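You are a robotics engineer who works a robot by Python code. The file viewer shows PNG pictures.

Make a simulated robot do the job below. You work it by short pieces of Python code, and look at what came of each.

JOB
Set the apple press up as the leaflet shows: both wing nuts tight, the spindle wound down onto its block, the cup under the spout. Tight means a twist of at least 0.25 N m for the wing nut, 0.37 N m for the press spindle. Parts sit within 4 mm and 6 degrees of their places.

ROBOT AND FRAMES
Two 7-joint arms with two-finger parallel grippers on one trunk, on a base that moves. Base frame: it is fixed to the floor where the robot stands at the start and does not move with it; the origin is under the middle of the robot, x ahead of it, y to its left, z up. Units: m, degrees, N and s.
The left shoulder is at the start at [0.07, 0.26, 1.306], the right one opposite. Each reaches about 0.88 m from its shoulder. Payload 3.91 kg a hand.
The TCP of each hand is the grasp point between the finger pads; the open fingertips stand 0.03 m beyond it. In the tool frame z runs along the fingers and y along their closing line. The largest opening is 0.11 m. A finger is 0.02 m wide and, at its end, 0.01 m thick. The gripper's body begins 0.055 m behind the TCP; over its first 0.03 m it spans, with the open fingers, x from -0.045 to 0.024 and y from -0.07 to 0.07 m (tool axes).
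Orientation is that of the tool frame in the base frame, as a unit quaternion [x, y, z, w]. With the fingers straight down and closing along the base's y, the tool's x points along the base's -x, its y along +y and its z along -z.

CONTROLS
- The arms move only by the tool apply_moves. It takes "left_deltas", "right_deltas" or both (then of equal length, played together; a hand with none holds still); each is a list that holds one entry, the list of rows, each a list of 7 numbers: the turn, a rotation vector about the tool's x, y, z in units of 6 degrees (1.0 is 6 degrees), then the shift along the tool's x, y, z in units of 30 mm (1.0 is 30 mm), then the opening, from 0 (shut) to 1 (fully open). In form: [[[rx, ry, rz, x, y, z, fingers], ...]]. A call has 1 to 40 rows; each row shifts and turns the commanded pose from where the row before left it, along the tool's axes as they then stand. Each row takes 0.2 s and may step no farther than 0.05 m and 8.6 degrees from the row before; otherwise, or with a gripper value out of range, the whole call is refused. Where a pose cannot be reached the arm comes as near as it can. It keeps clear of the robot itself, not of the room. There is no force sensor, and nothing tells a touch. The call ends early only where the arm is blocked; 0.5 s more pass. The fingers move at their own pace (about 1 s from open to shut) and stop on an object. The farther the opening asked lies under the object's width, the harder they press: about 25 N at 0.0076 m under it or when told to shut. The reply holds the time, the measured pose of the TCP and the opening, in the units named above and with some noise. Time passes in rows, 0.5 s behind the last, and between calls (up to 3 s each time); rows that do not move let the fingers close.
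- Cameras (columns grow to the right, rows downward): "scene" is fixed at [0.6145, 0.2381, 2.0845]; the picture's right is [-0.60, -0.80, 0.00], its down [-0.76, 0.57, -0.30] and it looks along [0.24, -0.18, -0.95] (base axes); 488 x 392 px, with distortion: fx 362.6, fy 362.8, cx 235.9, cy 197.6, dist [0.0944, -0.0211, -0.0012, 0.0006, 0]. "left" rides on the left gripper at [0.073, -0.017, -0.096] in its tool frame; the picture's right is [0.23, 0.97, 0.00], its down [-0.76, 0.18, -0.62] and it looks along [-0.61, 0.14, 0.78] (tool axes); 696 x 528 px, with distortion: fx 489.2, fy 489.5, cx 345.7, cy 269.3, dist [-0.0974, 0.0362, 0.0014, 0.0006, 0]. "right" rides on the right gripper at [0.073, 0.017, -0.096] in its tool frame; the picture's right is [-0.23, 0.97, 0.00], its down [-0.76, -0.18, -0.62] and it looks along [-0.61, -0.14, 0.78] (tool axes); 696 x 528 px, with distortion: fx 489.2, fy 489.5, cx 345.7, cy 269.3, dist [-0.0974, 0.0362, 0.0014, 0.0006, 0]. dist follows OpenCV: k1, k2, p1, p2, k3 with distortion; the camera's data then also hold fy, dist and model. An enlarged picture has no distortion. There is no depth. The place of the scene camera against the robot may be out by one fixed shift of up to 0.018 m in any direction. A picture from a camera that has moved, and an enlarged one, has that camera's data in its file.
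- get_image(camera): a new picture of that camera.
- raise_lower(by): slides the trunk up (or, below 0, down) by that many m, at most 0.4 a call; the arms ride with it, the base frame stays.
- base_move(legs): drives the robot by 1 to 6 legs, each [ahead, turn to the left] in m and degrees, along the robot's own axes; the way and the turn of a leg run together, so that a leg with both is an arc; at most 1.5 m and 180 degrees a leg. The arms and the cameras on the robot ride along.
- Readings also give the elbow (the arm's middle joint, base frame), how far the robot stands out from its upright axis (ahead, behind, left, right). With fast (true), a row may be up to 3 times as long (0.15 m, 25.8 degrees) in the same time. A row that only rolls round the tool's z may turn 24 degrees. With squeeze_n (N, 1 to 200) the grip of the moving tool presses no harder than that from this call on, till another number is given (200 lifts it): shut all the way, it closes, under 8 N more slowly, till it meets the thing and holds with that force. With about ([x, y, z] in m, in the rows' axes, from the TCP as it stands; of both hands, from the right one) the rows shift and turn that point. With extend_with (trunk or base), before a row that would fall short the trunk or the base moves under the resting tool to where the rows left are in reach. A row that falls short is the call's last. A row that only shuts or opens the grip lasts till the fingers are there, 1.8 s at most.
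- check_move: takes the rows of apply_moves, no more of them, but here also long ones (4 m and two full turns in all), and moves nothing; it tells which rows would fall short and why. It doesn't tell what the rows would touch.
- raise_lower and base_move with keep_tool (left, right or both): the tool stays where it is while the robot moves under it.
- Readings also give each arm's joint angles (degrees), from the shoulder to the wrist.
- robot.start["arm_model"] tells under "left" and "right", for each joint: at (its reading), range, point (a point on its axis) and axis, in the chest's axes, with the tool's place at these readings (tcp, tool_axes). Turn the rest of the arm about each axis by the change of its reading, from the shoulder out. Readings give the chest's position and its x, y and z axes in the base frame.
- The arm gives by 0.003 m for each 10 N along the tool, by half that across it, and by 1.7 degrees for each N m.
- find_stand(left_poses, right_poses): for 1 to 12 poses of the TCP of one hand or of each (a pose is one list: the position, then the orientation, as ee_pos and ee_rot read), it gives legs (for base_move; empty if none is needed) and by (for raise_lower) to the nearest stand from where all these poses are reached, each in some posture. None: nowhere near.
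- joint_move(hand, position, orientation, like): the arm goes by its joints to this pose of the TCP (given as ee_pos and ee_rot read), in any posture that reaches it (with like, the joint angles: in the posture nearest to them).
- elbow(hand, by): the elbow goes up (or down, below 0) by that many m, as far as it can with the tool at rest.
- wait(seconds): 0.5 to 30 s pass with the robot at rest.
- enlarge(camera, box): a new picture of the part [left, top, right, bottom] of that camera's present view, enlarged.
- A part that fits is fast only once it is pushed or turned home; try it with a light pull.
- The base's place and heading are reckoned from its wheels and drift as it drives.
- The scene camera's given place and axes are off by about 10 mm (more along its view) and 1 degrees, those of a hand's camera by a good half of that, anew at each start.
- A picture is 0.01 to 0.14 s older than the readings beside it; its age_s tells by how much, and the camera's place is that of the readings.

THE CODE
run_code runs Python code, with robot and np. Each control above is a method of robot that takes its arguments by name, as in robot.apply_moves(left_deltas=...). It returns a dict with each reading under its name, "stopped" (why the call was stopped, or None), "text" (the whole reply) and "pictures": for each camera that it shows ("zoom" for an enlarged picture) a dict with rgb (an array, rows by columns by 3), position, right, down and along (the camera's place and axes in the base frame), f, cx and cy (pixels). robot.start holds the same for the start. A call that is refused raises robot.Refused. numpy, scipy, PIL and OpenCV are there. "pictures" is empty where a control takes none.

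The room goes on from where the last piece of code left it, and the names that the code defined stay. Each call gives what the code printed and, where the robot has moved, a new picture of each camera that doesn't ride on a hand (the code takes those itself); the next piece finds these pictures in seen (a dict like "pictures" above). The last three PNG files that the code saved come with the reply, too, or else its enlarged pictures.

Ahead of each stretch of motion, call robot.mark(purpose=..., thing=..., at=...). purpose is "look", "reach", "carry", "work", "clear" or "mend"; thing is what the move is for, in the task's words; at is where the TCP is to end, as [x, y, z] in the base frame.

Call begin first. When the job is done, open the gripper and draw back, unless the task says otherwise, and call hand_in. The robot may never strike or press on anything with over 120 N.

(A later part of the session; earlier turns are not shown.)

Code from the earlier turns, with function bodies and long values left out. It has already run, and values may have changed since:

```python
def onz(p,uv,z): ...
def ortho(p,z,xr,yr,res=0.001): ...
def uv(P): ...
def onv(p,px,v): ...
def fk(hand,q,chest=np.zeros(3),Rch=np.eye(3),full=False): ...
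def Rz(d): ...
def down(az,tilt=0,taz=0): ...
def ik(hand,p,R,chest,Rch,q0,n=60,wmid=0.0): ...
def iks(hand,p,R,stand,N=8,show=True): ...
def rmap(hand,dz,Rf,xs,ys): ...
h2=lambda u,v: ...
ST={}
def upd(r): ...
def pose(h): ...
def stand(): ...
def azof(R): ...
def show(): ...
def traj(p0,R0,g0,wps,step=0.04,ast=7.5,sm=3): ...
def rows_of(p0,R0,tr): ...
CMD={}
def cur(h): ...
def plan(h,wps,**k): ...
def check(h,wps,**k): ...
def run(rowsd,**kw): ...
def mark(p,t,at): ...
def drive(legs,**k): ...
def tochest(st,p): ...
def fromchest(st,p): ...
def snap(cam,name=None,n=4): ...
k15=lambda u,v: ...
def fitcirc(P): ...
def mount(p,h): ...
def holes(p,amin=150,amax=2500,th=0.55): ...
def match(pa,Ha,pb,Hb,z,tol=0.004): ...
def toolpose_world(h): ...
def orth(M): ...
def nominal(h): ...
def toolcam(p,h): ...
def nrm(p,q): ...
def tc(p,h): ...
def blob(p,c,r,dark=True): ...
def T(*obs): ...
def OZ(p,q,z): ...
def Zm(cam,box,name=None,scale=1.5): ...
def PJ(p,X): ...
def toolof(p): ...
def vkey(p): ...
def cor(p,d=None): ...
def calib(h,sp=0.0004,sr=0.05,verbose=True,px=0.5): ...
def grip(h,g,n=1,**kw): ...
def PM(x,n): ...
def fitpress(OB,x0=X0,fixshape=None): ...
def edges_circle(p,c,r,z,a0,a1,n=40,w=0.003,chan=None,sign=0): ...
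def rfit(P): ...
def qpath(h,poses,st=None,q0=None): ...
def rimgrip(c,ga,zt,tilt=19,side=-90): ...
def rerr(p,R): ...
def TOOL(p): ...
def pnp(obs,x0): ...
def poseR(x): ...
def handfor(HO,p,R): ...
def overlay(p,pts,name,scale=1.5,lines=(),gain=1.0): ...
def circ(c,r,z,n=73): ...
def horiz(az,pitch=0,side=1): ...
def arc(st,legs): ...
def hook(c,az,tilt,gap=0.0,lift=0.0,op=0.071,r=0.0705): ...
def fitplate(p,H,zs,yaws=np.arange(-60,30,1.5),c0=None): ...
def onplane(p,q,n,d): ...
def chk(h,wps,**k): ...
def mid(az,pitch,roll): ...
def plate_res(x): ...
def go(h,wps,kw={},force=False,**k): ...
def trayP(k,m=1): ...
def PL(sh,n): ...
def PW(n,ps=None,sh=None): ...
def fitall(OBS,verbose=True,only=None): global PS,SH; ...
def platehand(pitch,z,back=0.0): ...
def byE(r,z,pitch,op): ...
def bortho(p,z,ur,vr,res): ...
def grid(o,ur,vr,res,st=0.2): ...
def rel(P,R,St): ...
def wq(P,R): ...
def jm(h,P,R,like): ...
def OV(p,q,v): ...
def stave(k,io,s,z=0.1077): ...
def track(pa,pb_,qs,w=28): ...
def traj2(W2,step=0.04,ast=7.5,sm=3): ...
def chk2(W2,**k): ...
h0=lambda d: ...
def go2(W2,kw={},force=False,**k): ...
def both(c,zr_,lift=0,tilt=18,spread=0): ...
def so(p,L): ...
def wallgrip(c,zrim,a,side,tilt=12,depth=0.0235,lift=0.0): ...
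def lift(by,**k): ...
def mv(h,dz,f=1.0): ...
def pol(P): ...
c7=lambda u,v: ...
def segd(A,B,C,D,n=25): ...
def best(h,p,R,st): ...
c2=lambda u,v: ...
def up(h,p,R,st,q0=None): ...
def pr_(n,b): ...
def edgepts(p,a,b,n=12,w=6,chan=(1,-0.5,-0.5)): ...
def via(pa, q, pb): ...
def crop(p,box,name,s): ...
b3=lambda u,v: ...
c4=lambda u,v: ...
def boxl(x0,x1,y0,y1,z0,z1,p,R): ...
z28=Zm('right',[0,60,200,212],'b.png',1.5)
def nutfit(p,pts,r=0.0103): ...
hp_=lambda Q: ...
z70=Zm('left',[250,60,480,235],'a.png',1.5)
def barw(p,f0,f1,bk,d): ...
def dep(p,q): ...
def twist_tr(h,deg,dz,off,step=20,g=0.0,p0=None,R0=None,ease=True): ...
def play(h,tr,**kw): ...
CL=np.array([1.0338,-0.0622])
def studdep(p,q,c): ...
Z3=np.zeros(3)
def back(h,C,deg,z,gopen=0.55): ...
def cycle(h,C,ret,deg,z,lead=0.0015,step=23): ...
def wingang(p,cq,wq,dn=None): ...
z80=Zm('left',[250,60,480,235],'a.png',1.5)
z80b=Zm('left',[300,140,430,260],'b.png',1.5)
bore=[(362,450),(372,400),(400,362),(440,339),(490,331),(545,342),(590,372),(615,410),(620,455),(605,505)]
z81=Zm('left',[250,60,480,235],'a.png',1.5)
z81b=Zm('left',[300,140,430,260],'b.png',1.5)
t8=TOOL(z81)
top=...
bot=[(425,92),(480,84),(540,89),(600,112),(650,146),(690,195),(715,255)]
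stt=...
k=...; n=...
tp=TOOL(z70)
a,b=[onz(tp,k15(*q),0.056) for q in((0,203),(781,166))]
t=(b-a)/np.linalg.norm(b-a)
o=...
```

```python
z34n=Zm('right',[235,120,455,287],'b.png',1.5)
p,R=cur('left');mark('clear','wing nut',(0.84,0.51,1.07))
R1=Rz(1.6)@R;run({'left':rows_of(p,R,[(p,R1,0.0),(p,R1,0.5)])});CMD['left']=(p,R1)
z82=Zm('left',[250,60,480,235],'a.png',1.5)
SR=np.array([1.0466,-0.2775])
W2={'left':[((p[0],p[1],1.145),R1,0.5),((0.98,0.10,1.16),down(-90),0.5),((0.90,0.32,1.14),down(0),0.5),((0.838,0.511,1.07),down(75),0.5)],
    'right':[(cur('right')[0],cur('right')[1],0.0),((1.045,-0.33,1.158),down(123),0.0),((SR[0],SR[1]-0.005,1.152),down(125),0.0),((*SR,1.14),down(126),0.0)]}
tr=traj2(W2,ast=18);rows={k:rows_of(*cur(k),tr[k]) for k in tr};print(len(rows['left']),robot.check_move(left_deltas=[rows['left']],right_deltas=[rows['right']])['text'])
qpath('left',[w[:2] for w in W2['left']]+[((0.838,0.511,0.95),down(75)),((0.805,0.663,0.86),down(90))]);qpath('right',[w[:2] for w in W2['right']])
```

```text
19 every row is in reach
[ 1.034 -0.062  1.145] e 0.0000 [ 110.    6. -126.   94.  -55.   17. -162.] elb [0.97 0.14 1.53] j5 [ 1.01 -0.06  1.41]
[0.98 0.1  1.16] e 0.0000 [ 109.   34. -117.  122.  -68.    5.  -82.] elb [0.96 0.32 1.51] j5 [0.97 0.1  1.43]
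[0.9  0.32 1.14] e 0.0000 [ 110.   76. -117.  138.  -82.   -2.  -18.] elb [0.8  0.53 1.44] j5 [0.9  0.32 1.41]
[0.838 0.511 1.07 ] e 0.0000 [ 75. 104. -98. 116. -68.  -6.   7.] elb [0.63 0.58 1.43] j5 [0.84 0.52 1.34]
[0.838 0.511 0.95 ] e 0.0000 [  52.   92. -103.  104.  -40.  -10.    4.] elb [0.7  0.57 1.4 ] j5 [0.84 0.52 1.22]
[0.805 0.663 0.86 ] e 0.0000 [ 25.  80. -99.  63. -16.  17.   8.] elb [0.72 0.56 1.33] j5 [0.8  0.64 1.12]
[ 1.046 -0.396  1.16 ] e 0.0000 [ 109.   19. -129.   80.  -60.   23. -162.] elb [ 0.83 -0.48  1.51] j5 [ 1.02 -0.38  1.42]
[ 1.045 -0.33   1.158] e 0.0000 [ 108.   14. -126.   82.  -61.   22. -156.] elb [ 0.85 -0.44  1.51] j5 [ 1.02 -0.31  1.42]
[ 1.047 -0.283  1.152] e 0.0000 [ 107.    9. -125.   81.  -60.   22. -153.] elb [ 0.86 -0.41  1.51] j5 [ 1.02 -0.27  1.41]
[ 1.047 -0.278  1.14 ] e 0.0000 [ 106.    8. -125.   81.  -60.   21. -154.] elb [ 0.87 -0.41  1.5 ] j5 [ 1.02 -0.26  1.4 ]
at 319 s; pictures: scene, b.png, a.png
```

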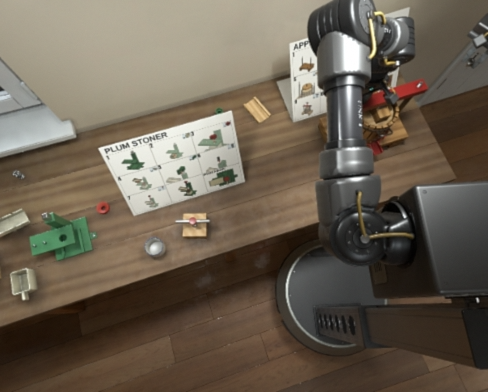

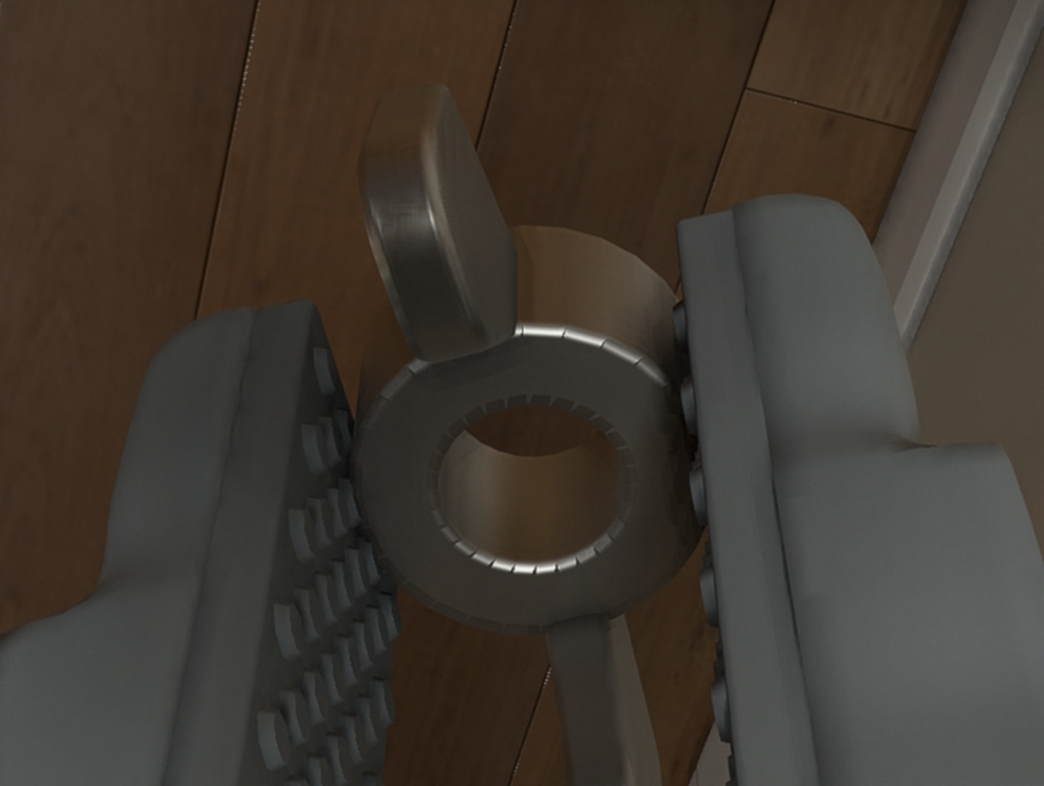

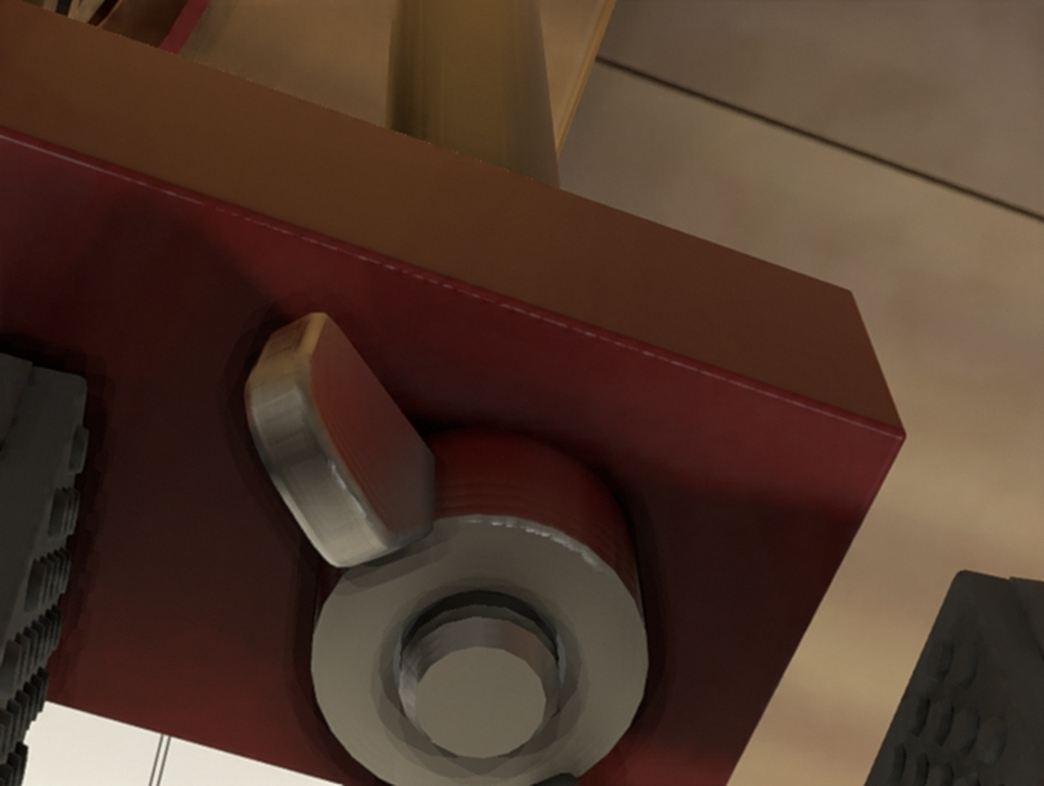

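```python
W2={'left':[((p[0],p[1],1.145),R1,0.5),((1.0,0.10,1.145),down(-90),0.5),((0.94,0.33,1.09),down(0),0.5),((0.838,0.511,1.045),down(75),0.5)],
    'right':[(cur('right')[0],cur('right')[1],0.0),((1.045,-0.33,1.158),down(126),0.0),((SR[0],SR[1]-0.005,1.152),down(134),0.0),((*SR,1.14),down(136),0.0)]}
mark('carry','wing nut',(*SR,1.11));go2(W2,kw={'fast':True},ast=18);show()
L83=snap('left','l.png',1);R35=snap('right','r.png',1);z35=Zm('right',[235,60,455,227],'a.png',1.5)
```

```text
left err mm [ 0.1  0.8 -1.3] deg [ 0.16  0.01 -0.  ] open 0.055
right err mm [ 0.7 -0.2 -0.3] deg [-0.2   0.16  0.02] open 0.0198
left [0.8381 0.5118 1.0437] az 75.00 z [-0.0001  0.0028 -1.    ] open 0.055 [97.3, 103.8, -119.7, 112.8, -69.6, -10.4, 4.2] elbow [0.63 0.58 1.4 ]
right [ 1.0473 -0.2777  1.1397] az 136.02 z [-0.0028 -0.0035 -1.    ] open 0.0198 [105.8, 7.6, -125.6, 80.8, -59.3, 20.7, -163.8] elbow [ 0.87 -0.41  1.51]
stand [  0.495   -0.0389 -11.65     1.4181] t 324.0 stopped None
at 324 s; pictures: scene, l.png, r.png, a.png
```

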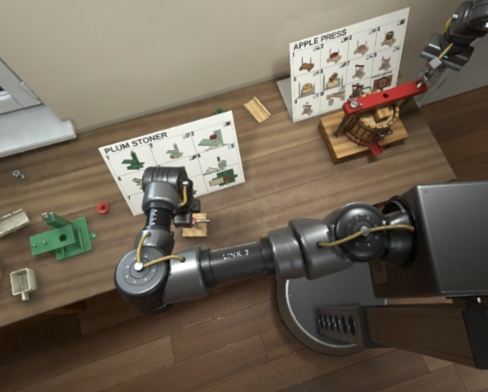

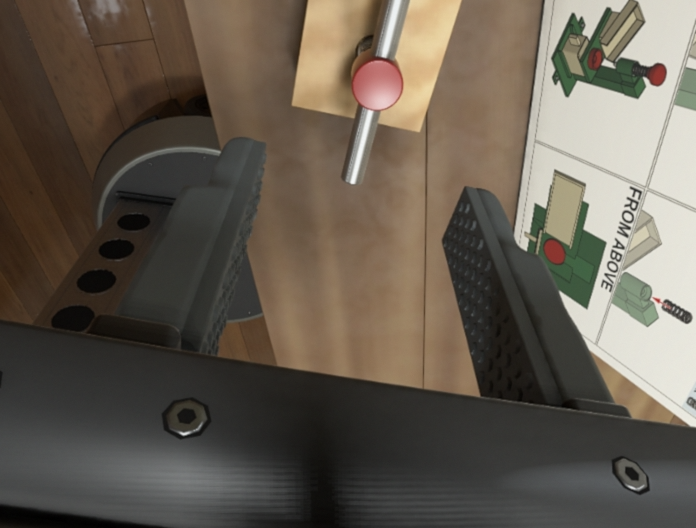

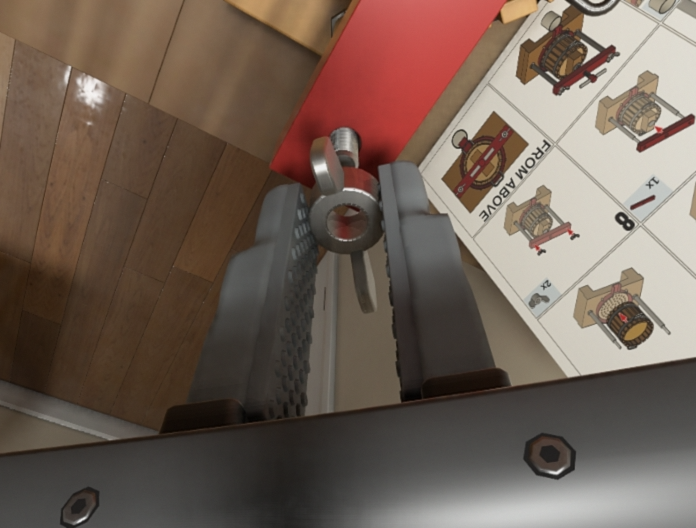

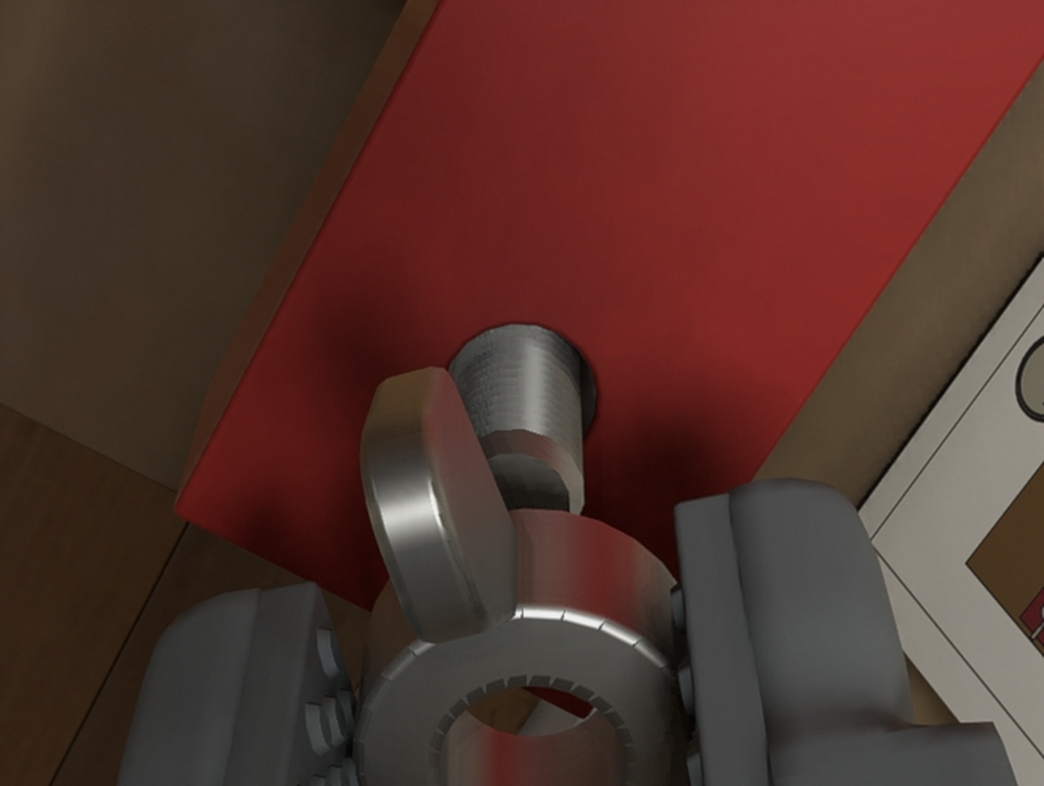

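```python
t34=TOOL(z34n);tp=TOOL(z35)
hb=[(352,465),(360,530),(395,580),(470,625),(545,634),(625,615),(670,585),(700,540),(640,360),(565,325),(520,322),(410,365),(372,410)]
bo=[(438,485),(448,450),(470,425),(505,408),(540,404),(580,415),(608,440),(623,475),(615,515),(585,550),(540,565),(495,560),(460,535)]
for d in (0.019,0.02,0.021): print('nut',d,fitcirc([onz(t34,k15(*q),d) for q in hb])[:2],fitcirc([onz(t34,k15(*q),d) for q in bo])[:2],'foot',fitcirc([onz(t34,k15(*q),d+0.012) for q in [(515,226),(560,226),(610,242),(650,270),(676,298),(360,380)]])[:2])
for d in (0.068,0.070,0.072):
    a,b,k,k2=[onz(tp,k15(*q),d) for q in((441,0),(174,511),(1043,57),(752,480))];t=(b-a)/np.linalg.norm(b-a);n=np.cross(t,[0,0,1]);n=n*np.sign((k-a)@n)
    s1=fitcirc([onz(tp,k15(*q),d-0.016) for q in [(490,458),(510,453),(530,456),(548,466),(562,481),(568,497),(568,511)]]);s2=fitcirc([onz(tp,k15(*q),d-0.0145) for q in [(478,437),(500,429),(525,430),(548,437),(570,454),(582,475),(585,500)]])
    h=fitcirc([onz(tp,k15(*q),d) for q in [(448,365),(465,343),(490,326),(520,322),(550,329),(578,350),(595,378),(597,408),(585,436)]])
    print(d,'w %.4f %.4f'%((k-a)@n,(k2-a)@n),'top',s1[:2],'cham',s2[:2],'hole',h[:2])
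print(toolof(z35)[0])
```

```text
nut 0.019 (array([0.0009, 0.0004]), np.float64(0.010211946691961585)) (array([0.001 , 0.0002]), np.float64(0.005245823226496929)) foot (array([0.0009, 0.0001]), np.float64(0.010162828075200954))
nut 0.02 (array([0.0003, 0.0002]), np.float64(0.01030726738751439)) (array([0.0004, 0.0001]), np.float64(0.005294788965721783)) foot (array([ 0.0003, -0.    ]), np.float64(0.010248134990095007))
nut 0.021 (array([-0.0004,  0.0001]), np.float64(0.010402588083067191)) (array([-0.0003, -0.0001]), np.float64(0.005343754704946638)) foot (array([-0.0002, -0.0001]), np.float64(0.010333441904989043))
0.068 w 0.0368 0.0368 top (array([ 0.0011, -0.001 ]), np.float64(0.0038323796466881986)) cham (array([ 0.0011, -0.001 ]), np.float64(0.004975596571087636)) hole (array([ 0.0018, -0.0004]), np.float64(0.0057921600079308706))
0.07 w 0.0372 0.0373 top (array([ 0.0001, -0.0012]), np.float64(0.003887076151692885)) cham (array([ 0.0001, -0.0012]), np.float64(0.005045857220760573)) hole (array([ 0.0009, -0.0007]), np.float64(0.005866355439660633))
0.072 w 0.0377 0.0378 top (array([-0.0008, -0.0015]), np.float64(0.003941772656697624)) cham (array([-0.0008, -0.0014]), np.float64(0.005116117870433449)) hole (array([ 0.0001, -0.0009]), np.float64(0.005940550871390398))
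[ 1.0467 -0.2779  1.1394]
at 324 s; pictures: none, as the robot has not moved
```

```python
p,R=cur('right');d=R@np.array([-0.0005,-0.0014,0])
go('right',[(p+d-[0,0,0.008],R,0.0,0.008),(p+d-[0,0,0.0195],R,0.0,0.006)],sm=2)
z36=Zm('right',[235,60,455,227],'a.png',1.5);print(toolof(z36)[0])
```

```text
err mm [0.1 0.2 1.7] deg [-0.2   0.16  0.02] open 0.0198
[ 1.0467 -0.2797  1.1201]
at 325 s; pictures: scene, a.png
```

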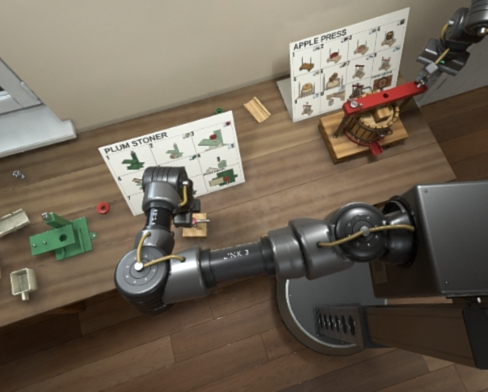

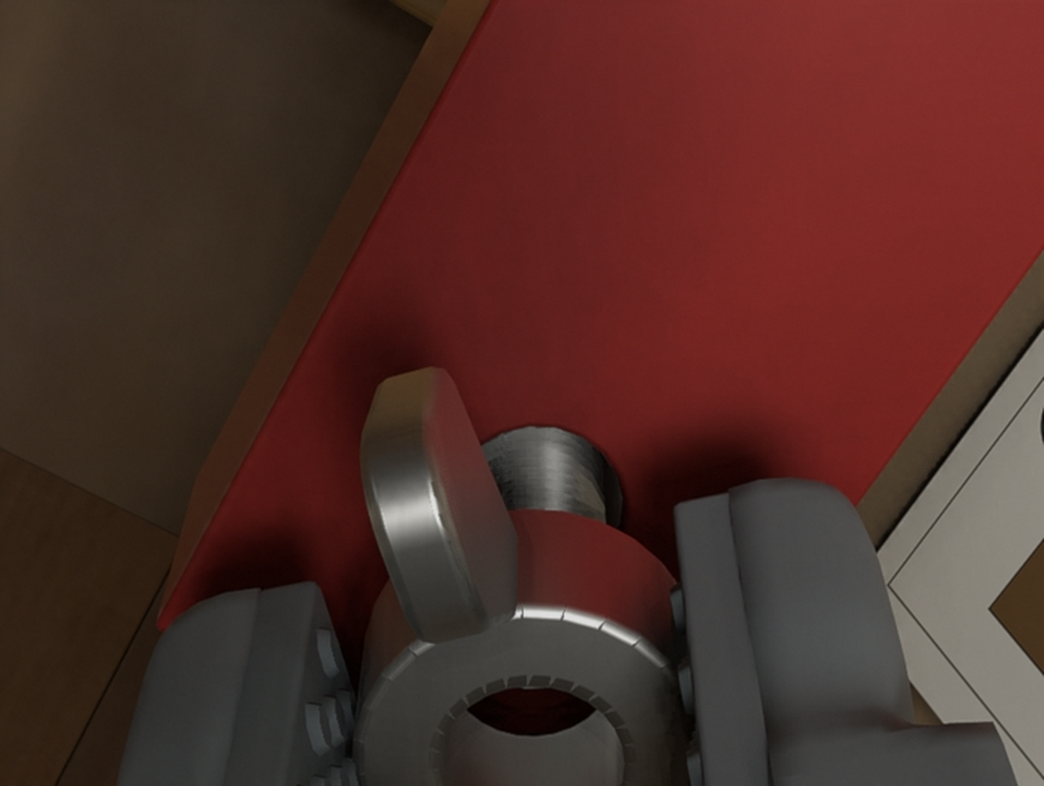

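```python
t36=TOOL(z36)
c0=onz(tp,k15(174,511),0.071);s0=np.array([-0.0004,-0.0013,0.071]);h0_=fitcirc([onz(tp,k15(*q),0.071) for q in [(448,365),(465,343),(490,326),(520,322),(550,329),(578,350),(595,378),(597,408),(585,436)]])[0]
for d in (0.0505,0.0515,0.0525):
    a,b,k,k2=[onz(t36,k15(*q),d) for q in((494,0),(157,626),(1043,250),(860,506))];t=(b-a)/np.linalg.norm(b-a);n=np.cross(t,[0,0,1]);n=n*np.sign((k-a)@n)
    h=fitcirc([onz(t36,k15(*q),d) for q in [(482,444),(510,428),(540,424),(572,431),(600,449),(618,475),(625,500),(620,527)]])
    print(d,'w %.4f %.4f'%((k-a)@n,(k2-a)@n),'stud by corner',(s0+b-c0).round(4),'by hole',(s0[:2]+h[0]-h0_).round(4))
```

```text
0.0505 w 0.0372 0.0374 stud by corner [0.0006 0.0005 0.0505] by hole [0.0006 0.0003]
0.0515 w 0.0375 0.0377 stud by corner [0.0001 0.0001 0.0515] by hole [0.0001 0.0002]
0.0525 w 0.0377 0.0380 stud by corner [-0.0004 -0.0002  0.0525] by hole [-0.0004  0.0001]
at 325 s; pictures: none, as the robot has not moved
```

```python
p,R=cur('right')
go('right',[(p-[0,0,0.0138],R,0.0,0.0035)],sm=2)
z37=Zm('right',[235,120,455,287],'a.png',1.5);print(toolof(z37)[0],cur('right')[0],pose('right')[0])
```

```text
err mm [0.6 0.9 3.3] deg [-0.09  0.14  0.02] open 0.0198
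[ 1.0451 -0.2786  1.11  ] [ 1.046  -0.2789  1.1067] [ 1.0466 -0.2779  1.11  ]
at 326 s; pictures: scene, a.png
```

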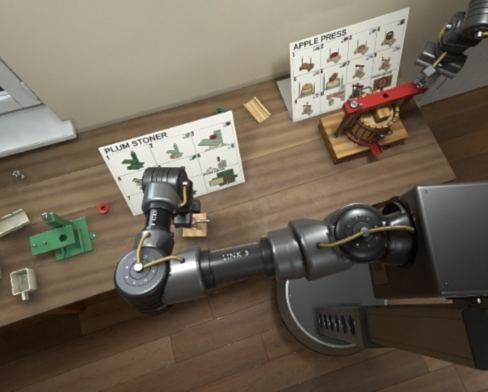

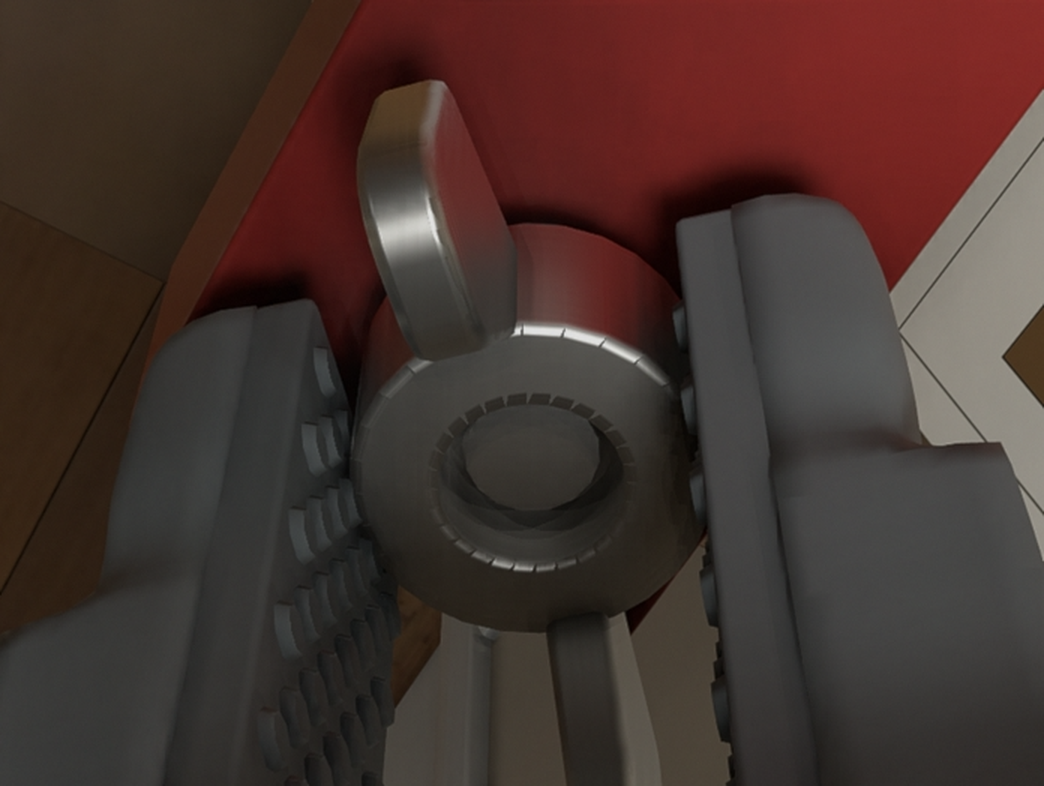

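```python
CR=np.array([1.0461,-0.2786]);p,R=cur('right')
mark('work','wing nut',(*CR,1.103))
play('right',twist_tr('right',338,0.0005,Z3,step=20,p0=np.r_[CR,p[2]],R0=R));show()
z38=Zm('right',[235,120,455,287],'a.png',1.5)
```

```text
err mm [-1.5  0.   2.3] deg [-0.23  0.01 -0.02] open 0.0198 z 1.1085 az 158.0 q7 164.6
left [0.8382 0.5118 1.0427] az 75.00 z [ 0.0014  0.0015 -1.    ] open 0.055 [95.7, 103.8, -118.1, 113.1, -69.5, -10.1, 4.5] elbow [0.63 0.58 1.39]
right [ 1.0446 -0.2786  1.1085] az 157.98 z [-0.0001 -0.004  -1.    ] open 0.0198 [93.2, 11.1, -106.2, 74.9, -75.9, 6.9, 164.6] elbow [ 0.87 -0.43  1.43]
stand [  0.495   -0.0389 -11.65     1.4162] t 330.4 stopped None
at 330 s; pictures: scene, a.png
```

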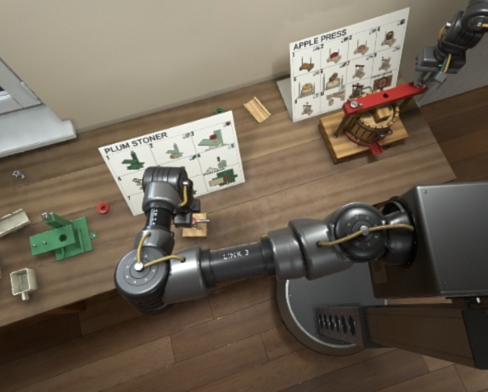

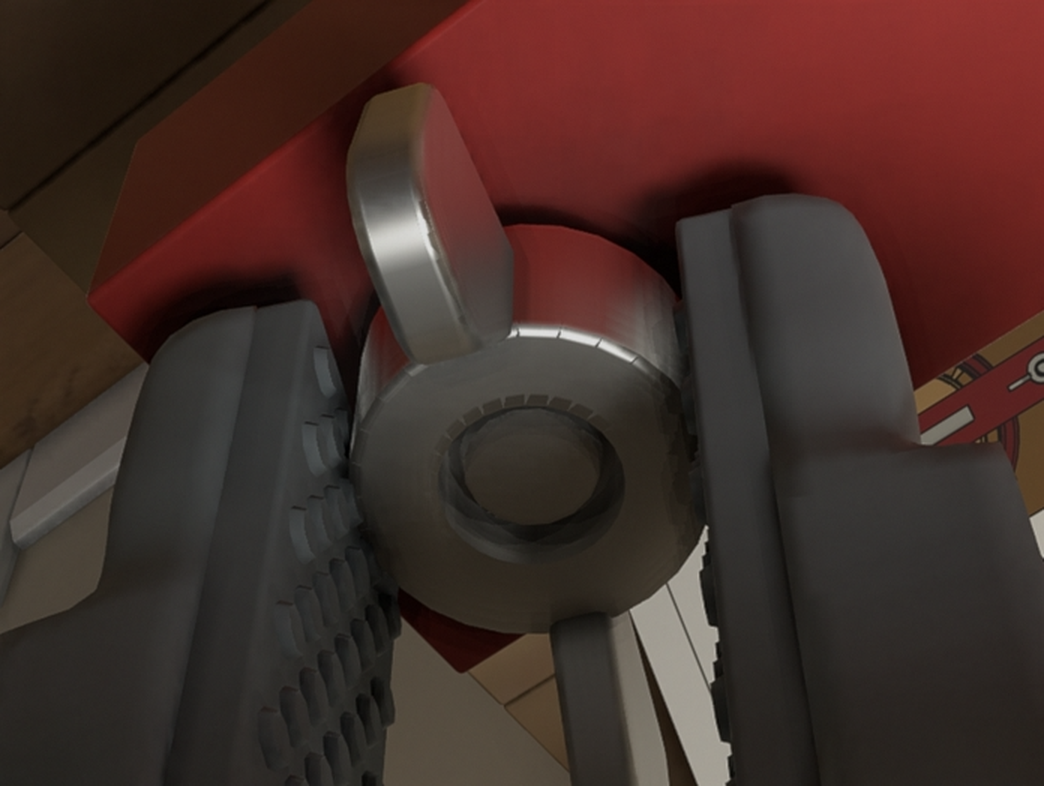

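```python
play('right',cycle('right',CR,342,342,1.108))
z39=Zm('right',[235,120,455,287],'a.png',1.5)
play('right',cycle('right',CR,342,342,1.1066))
z40_=Zm('right',[235,120,455,287],'b.png',1.5);print(ST['time'])
```

```text
err mm [0.1 0.4 3.1] deg [-0.11  0.12 -0.28] open 0.0187 z 1.1097 az 157.7 q7 165.5
err mm [-1.7 -0.1  1.1] deg [ 0.11 -0.   -0.06] open 0.0195 z 1.1063 az 157.9 q7 164.6
346.5
at 347 s; pictures: scene, a.png, b.png
```

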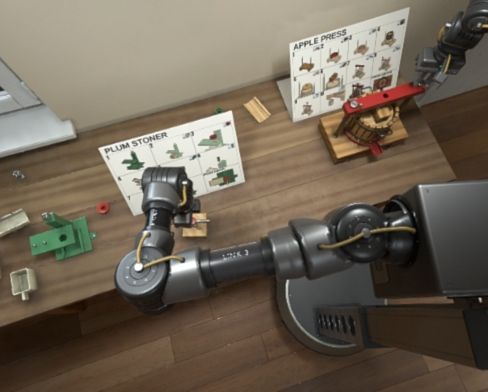

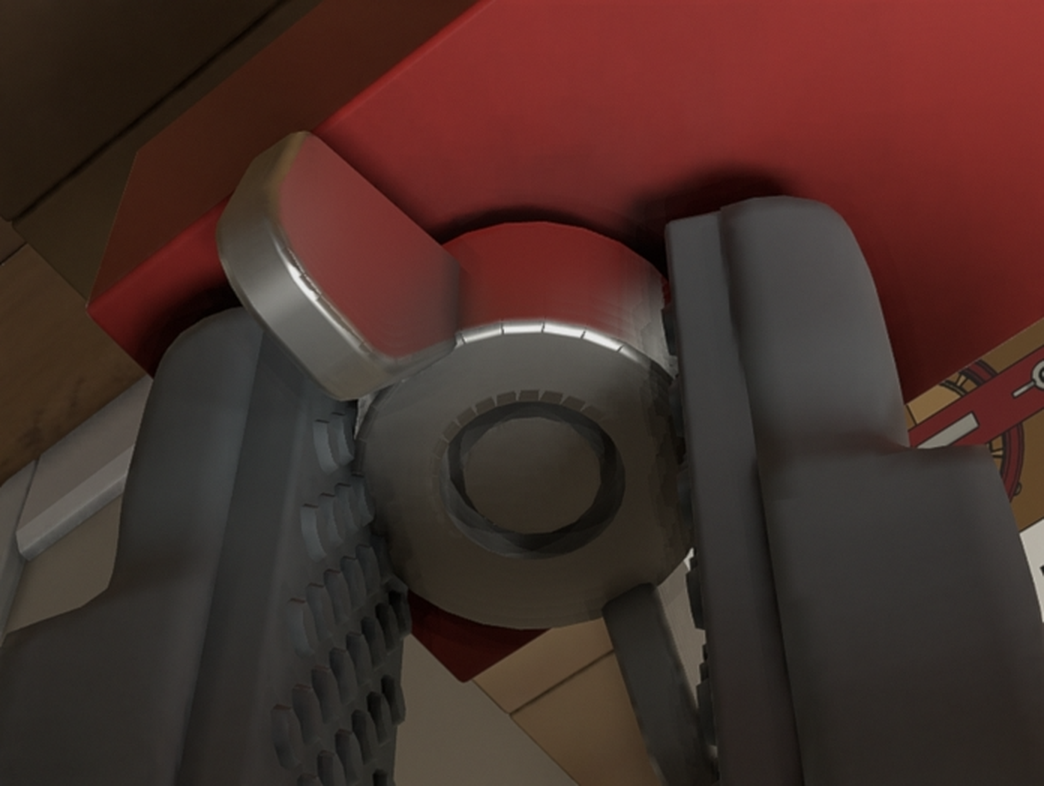

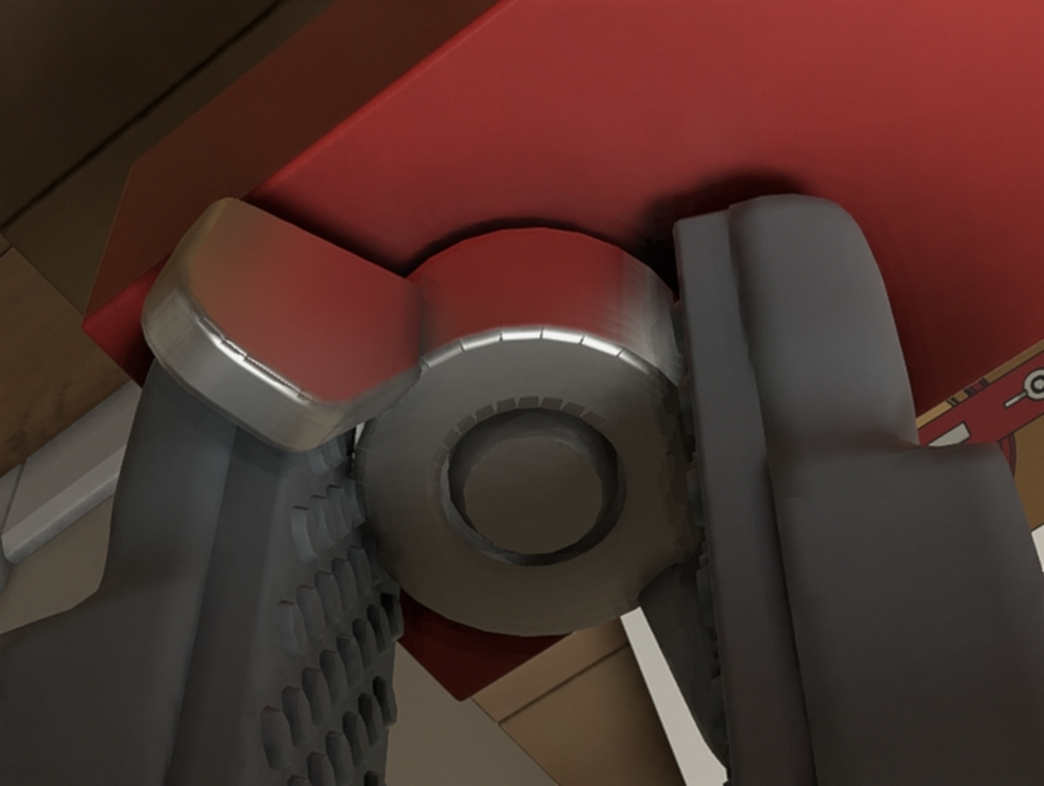

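```python
play('right',cycle('right',CR,245,245,1.1058))
play('right',cycle('right',CR,342,342,1.1049))
z41=Zm('right',[235,120,455,287],'a.png',1.5);print(ST['time'])
```

```text
err mm [-0.2  0.2  1. ] deg [-0.11  0.   -0.42] open 0.0189 z 1.1058 az 157.6 q7 165.8
err mm [-1.1  0.6  1.1] deg [ 0.12  0.11 -0.28] open 0.0199 z 1.1046 az 157.7 q7 164.9
361.5
at 362 s; pictures: scene, a.png
```

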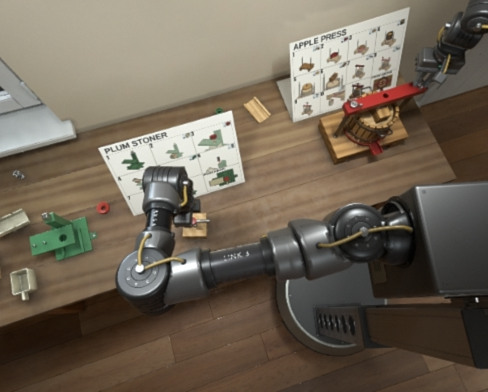

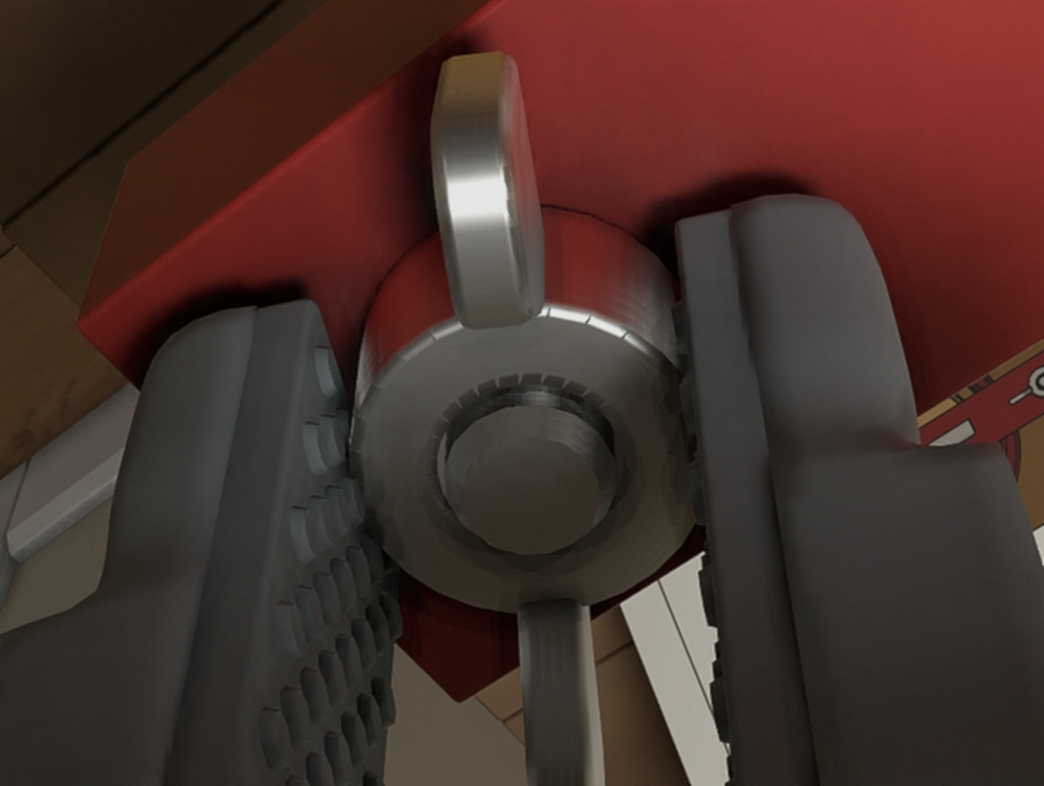

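```python
play('right',cycle('right',CR,342,240,1.104,lead=0.001))
z42=Zm('right',[235,120,455,287],'a.png',1.5);print(ST['time'])
```

```text
err mm [-1.2  0.7  0.8] deg [ 0.17 -0.15  0.13] open 0.0187 z 1.1041 az -99.9 q7 65.1
368.9
at 369 s; pictures: scene, a.png
```

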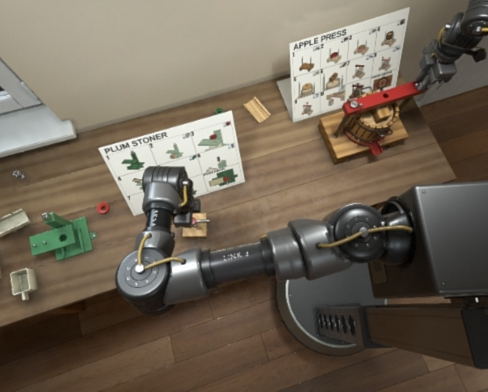

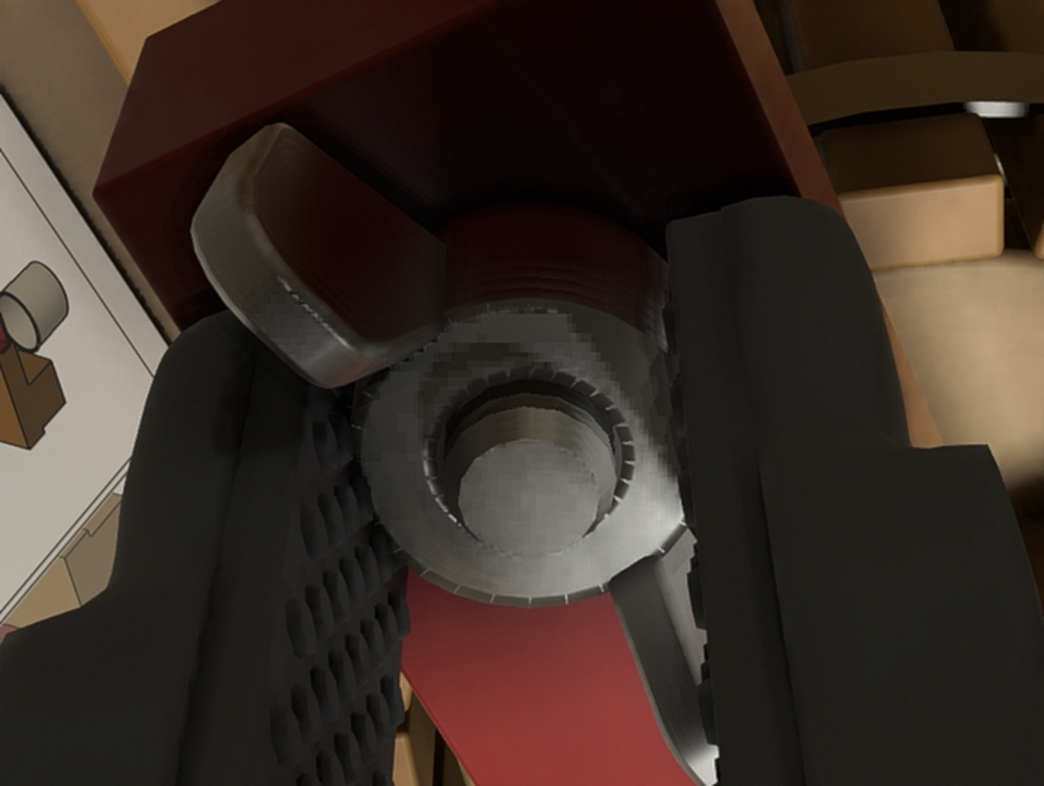

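```python
play('right',twist_tr('right',14,0.0,Z3,step=5,ease=False))
z43=Zm('right',[235,120,455,287],'a.png',1.5);print(azof(toolof(z43)[1]),azof(cur('right')[1]))
```

```text
err mm [-0.9  0.8  1.9] deg [ 0.07 -0.25  0.44] open 0.0191 z 1.1052 az -113.6 q7 78.6
-113.62429567880447 -113.99999999999996
at 370 s; pictures: scene, a.png
```

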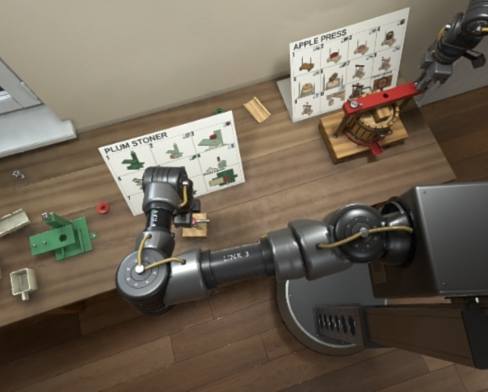

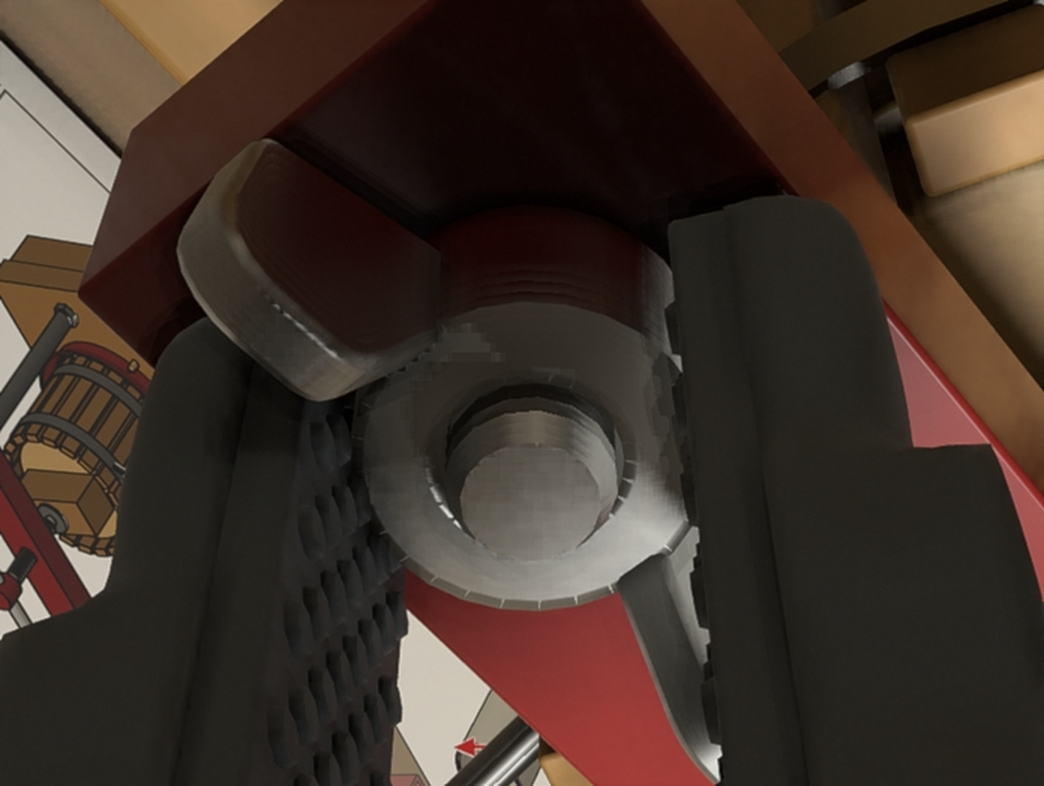

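```python
play('right',twist_tr('right',12,0.0,Z3,step=4,ease=False))
z44=Zm('right',[235,120,455,287],'a.png',1.5);print(azof(toolof(z44)[1]),azof(cur('right')[1]))
```

```text
err mm [-0.9  1.1  1.8] deg [-0.18 -0.14  0.58] open 0.0199 z 1.1051 az -125.4 q7 91.9
-125.5032820899256 -125.99999999999994
at 371 s; pictures: scene, a.png
```

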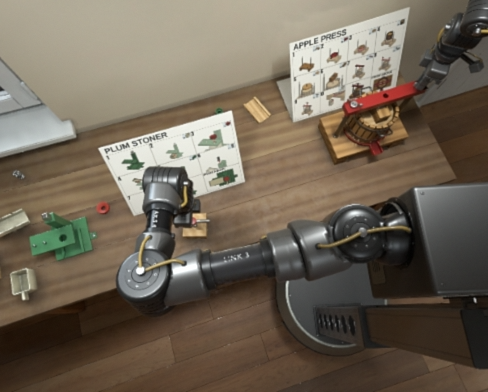

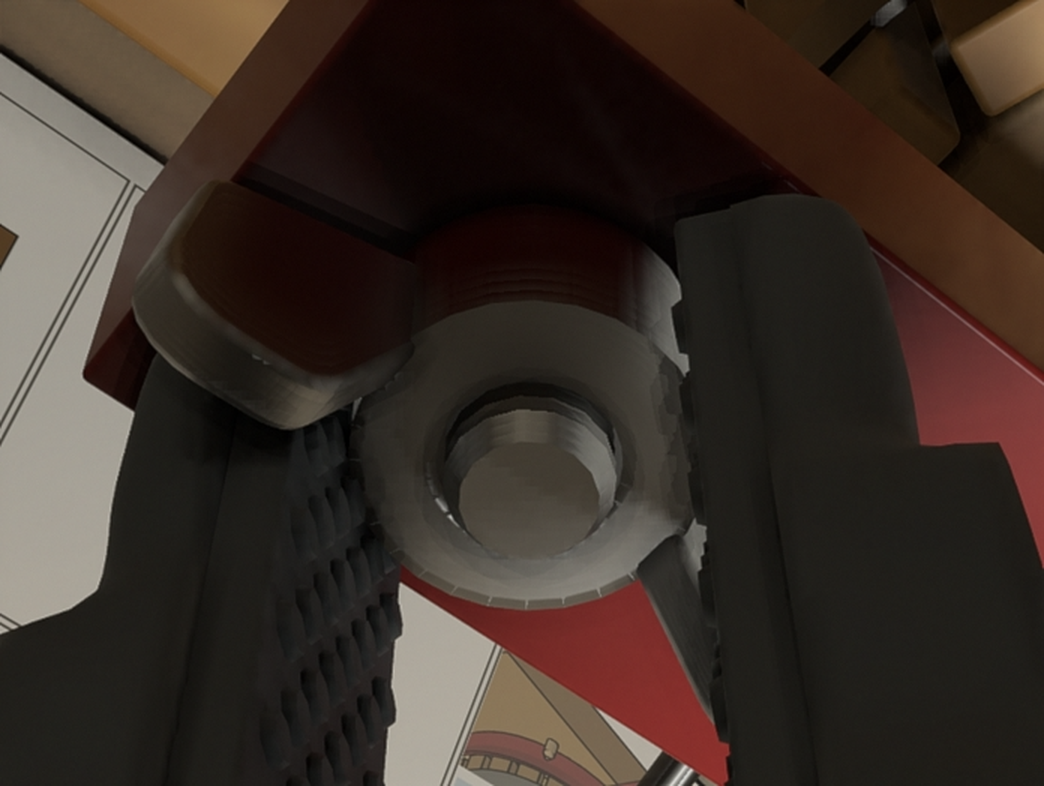

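```python
play('right',twist_tr('right',6,0.0,Z3,step=3,ease=False))
z45=Zm('right',[235,120,455,287],'a.png',1.5);print(azof(toolof(z45)[1]),azof(cur('right')[1]))
z83=Zm('left',[250,0,510,197],'b.png',1.5);zs8=Zm('scene',[335,62,440,146],'c.png',2)
```

```text
err mm [-0.8  1.1  1.8] deg [-0.25 -0.03  0.71] open 0.0199 z 1.1051 az -131.3 q7 97.2
-131.2255767493709 -131.99999999999994
at 372 s; pictures: scene, a.png, b.png, c.png
```

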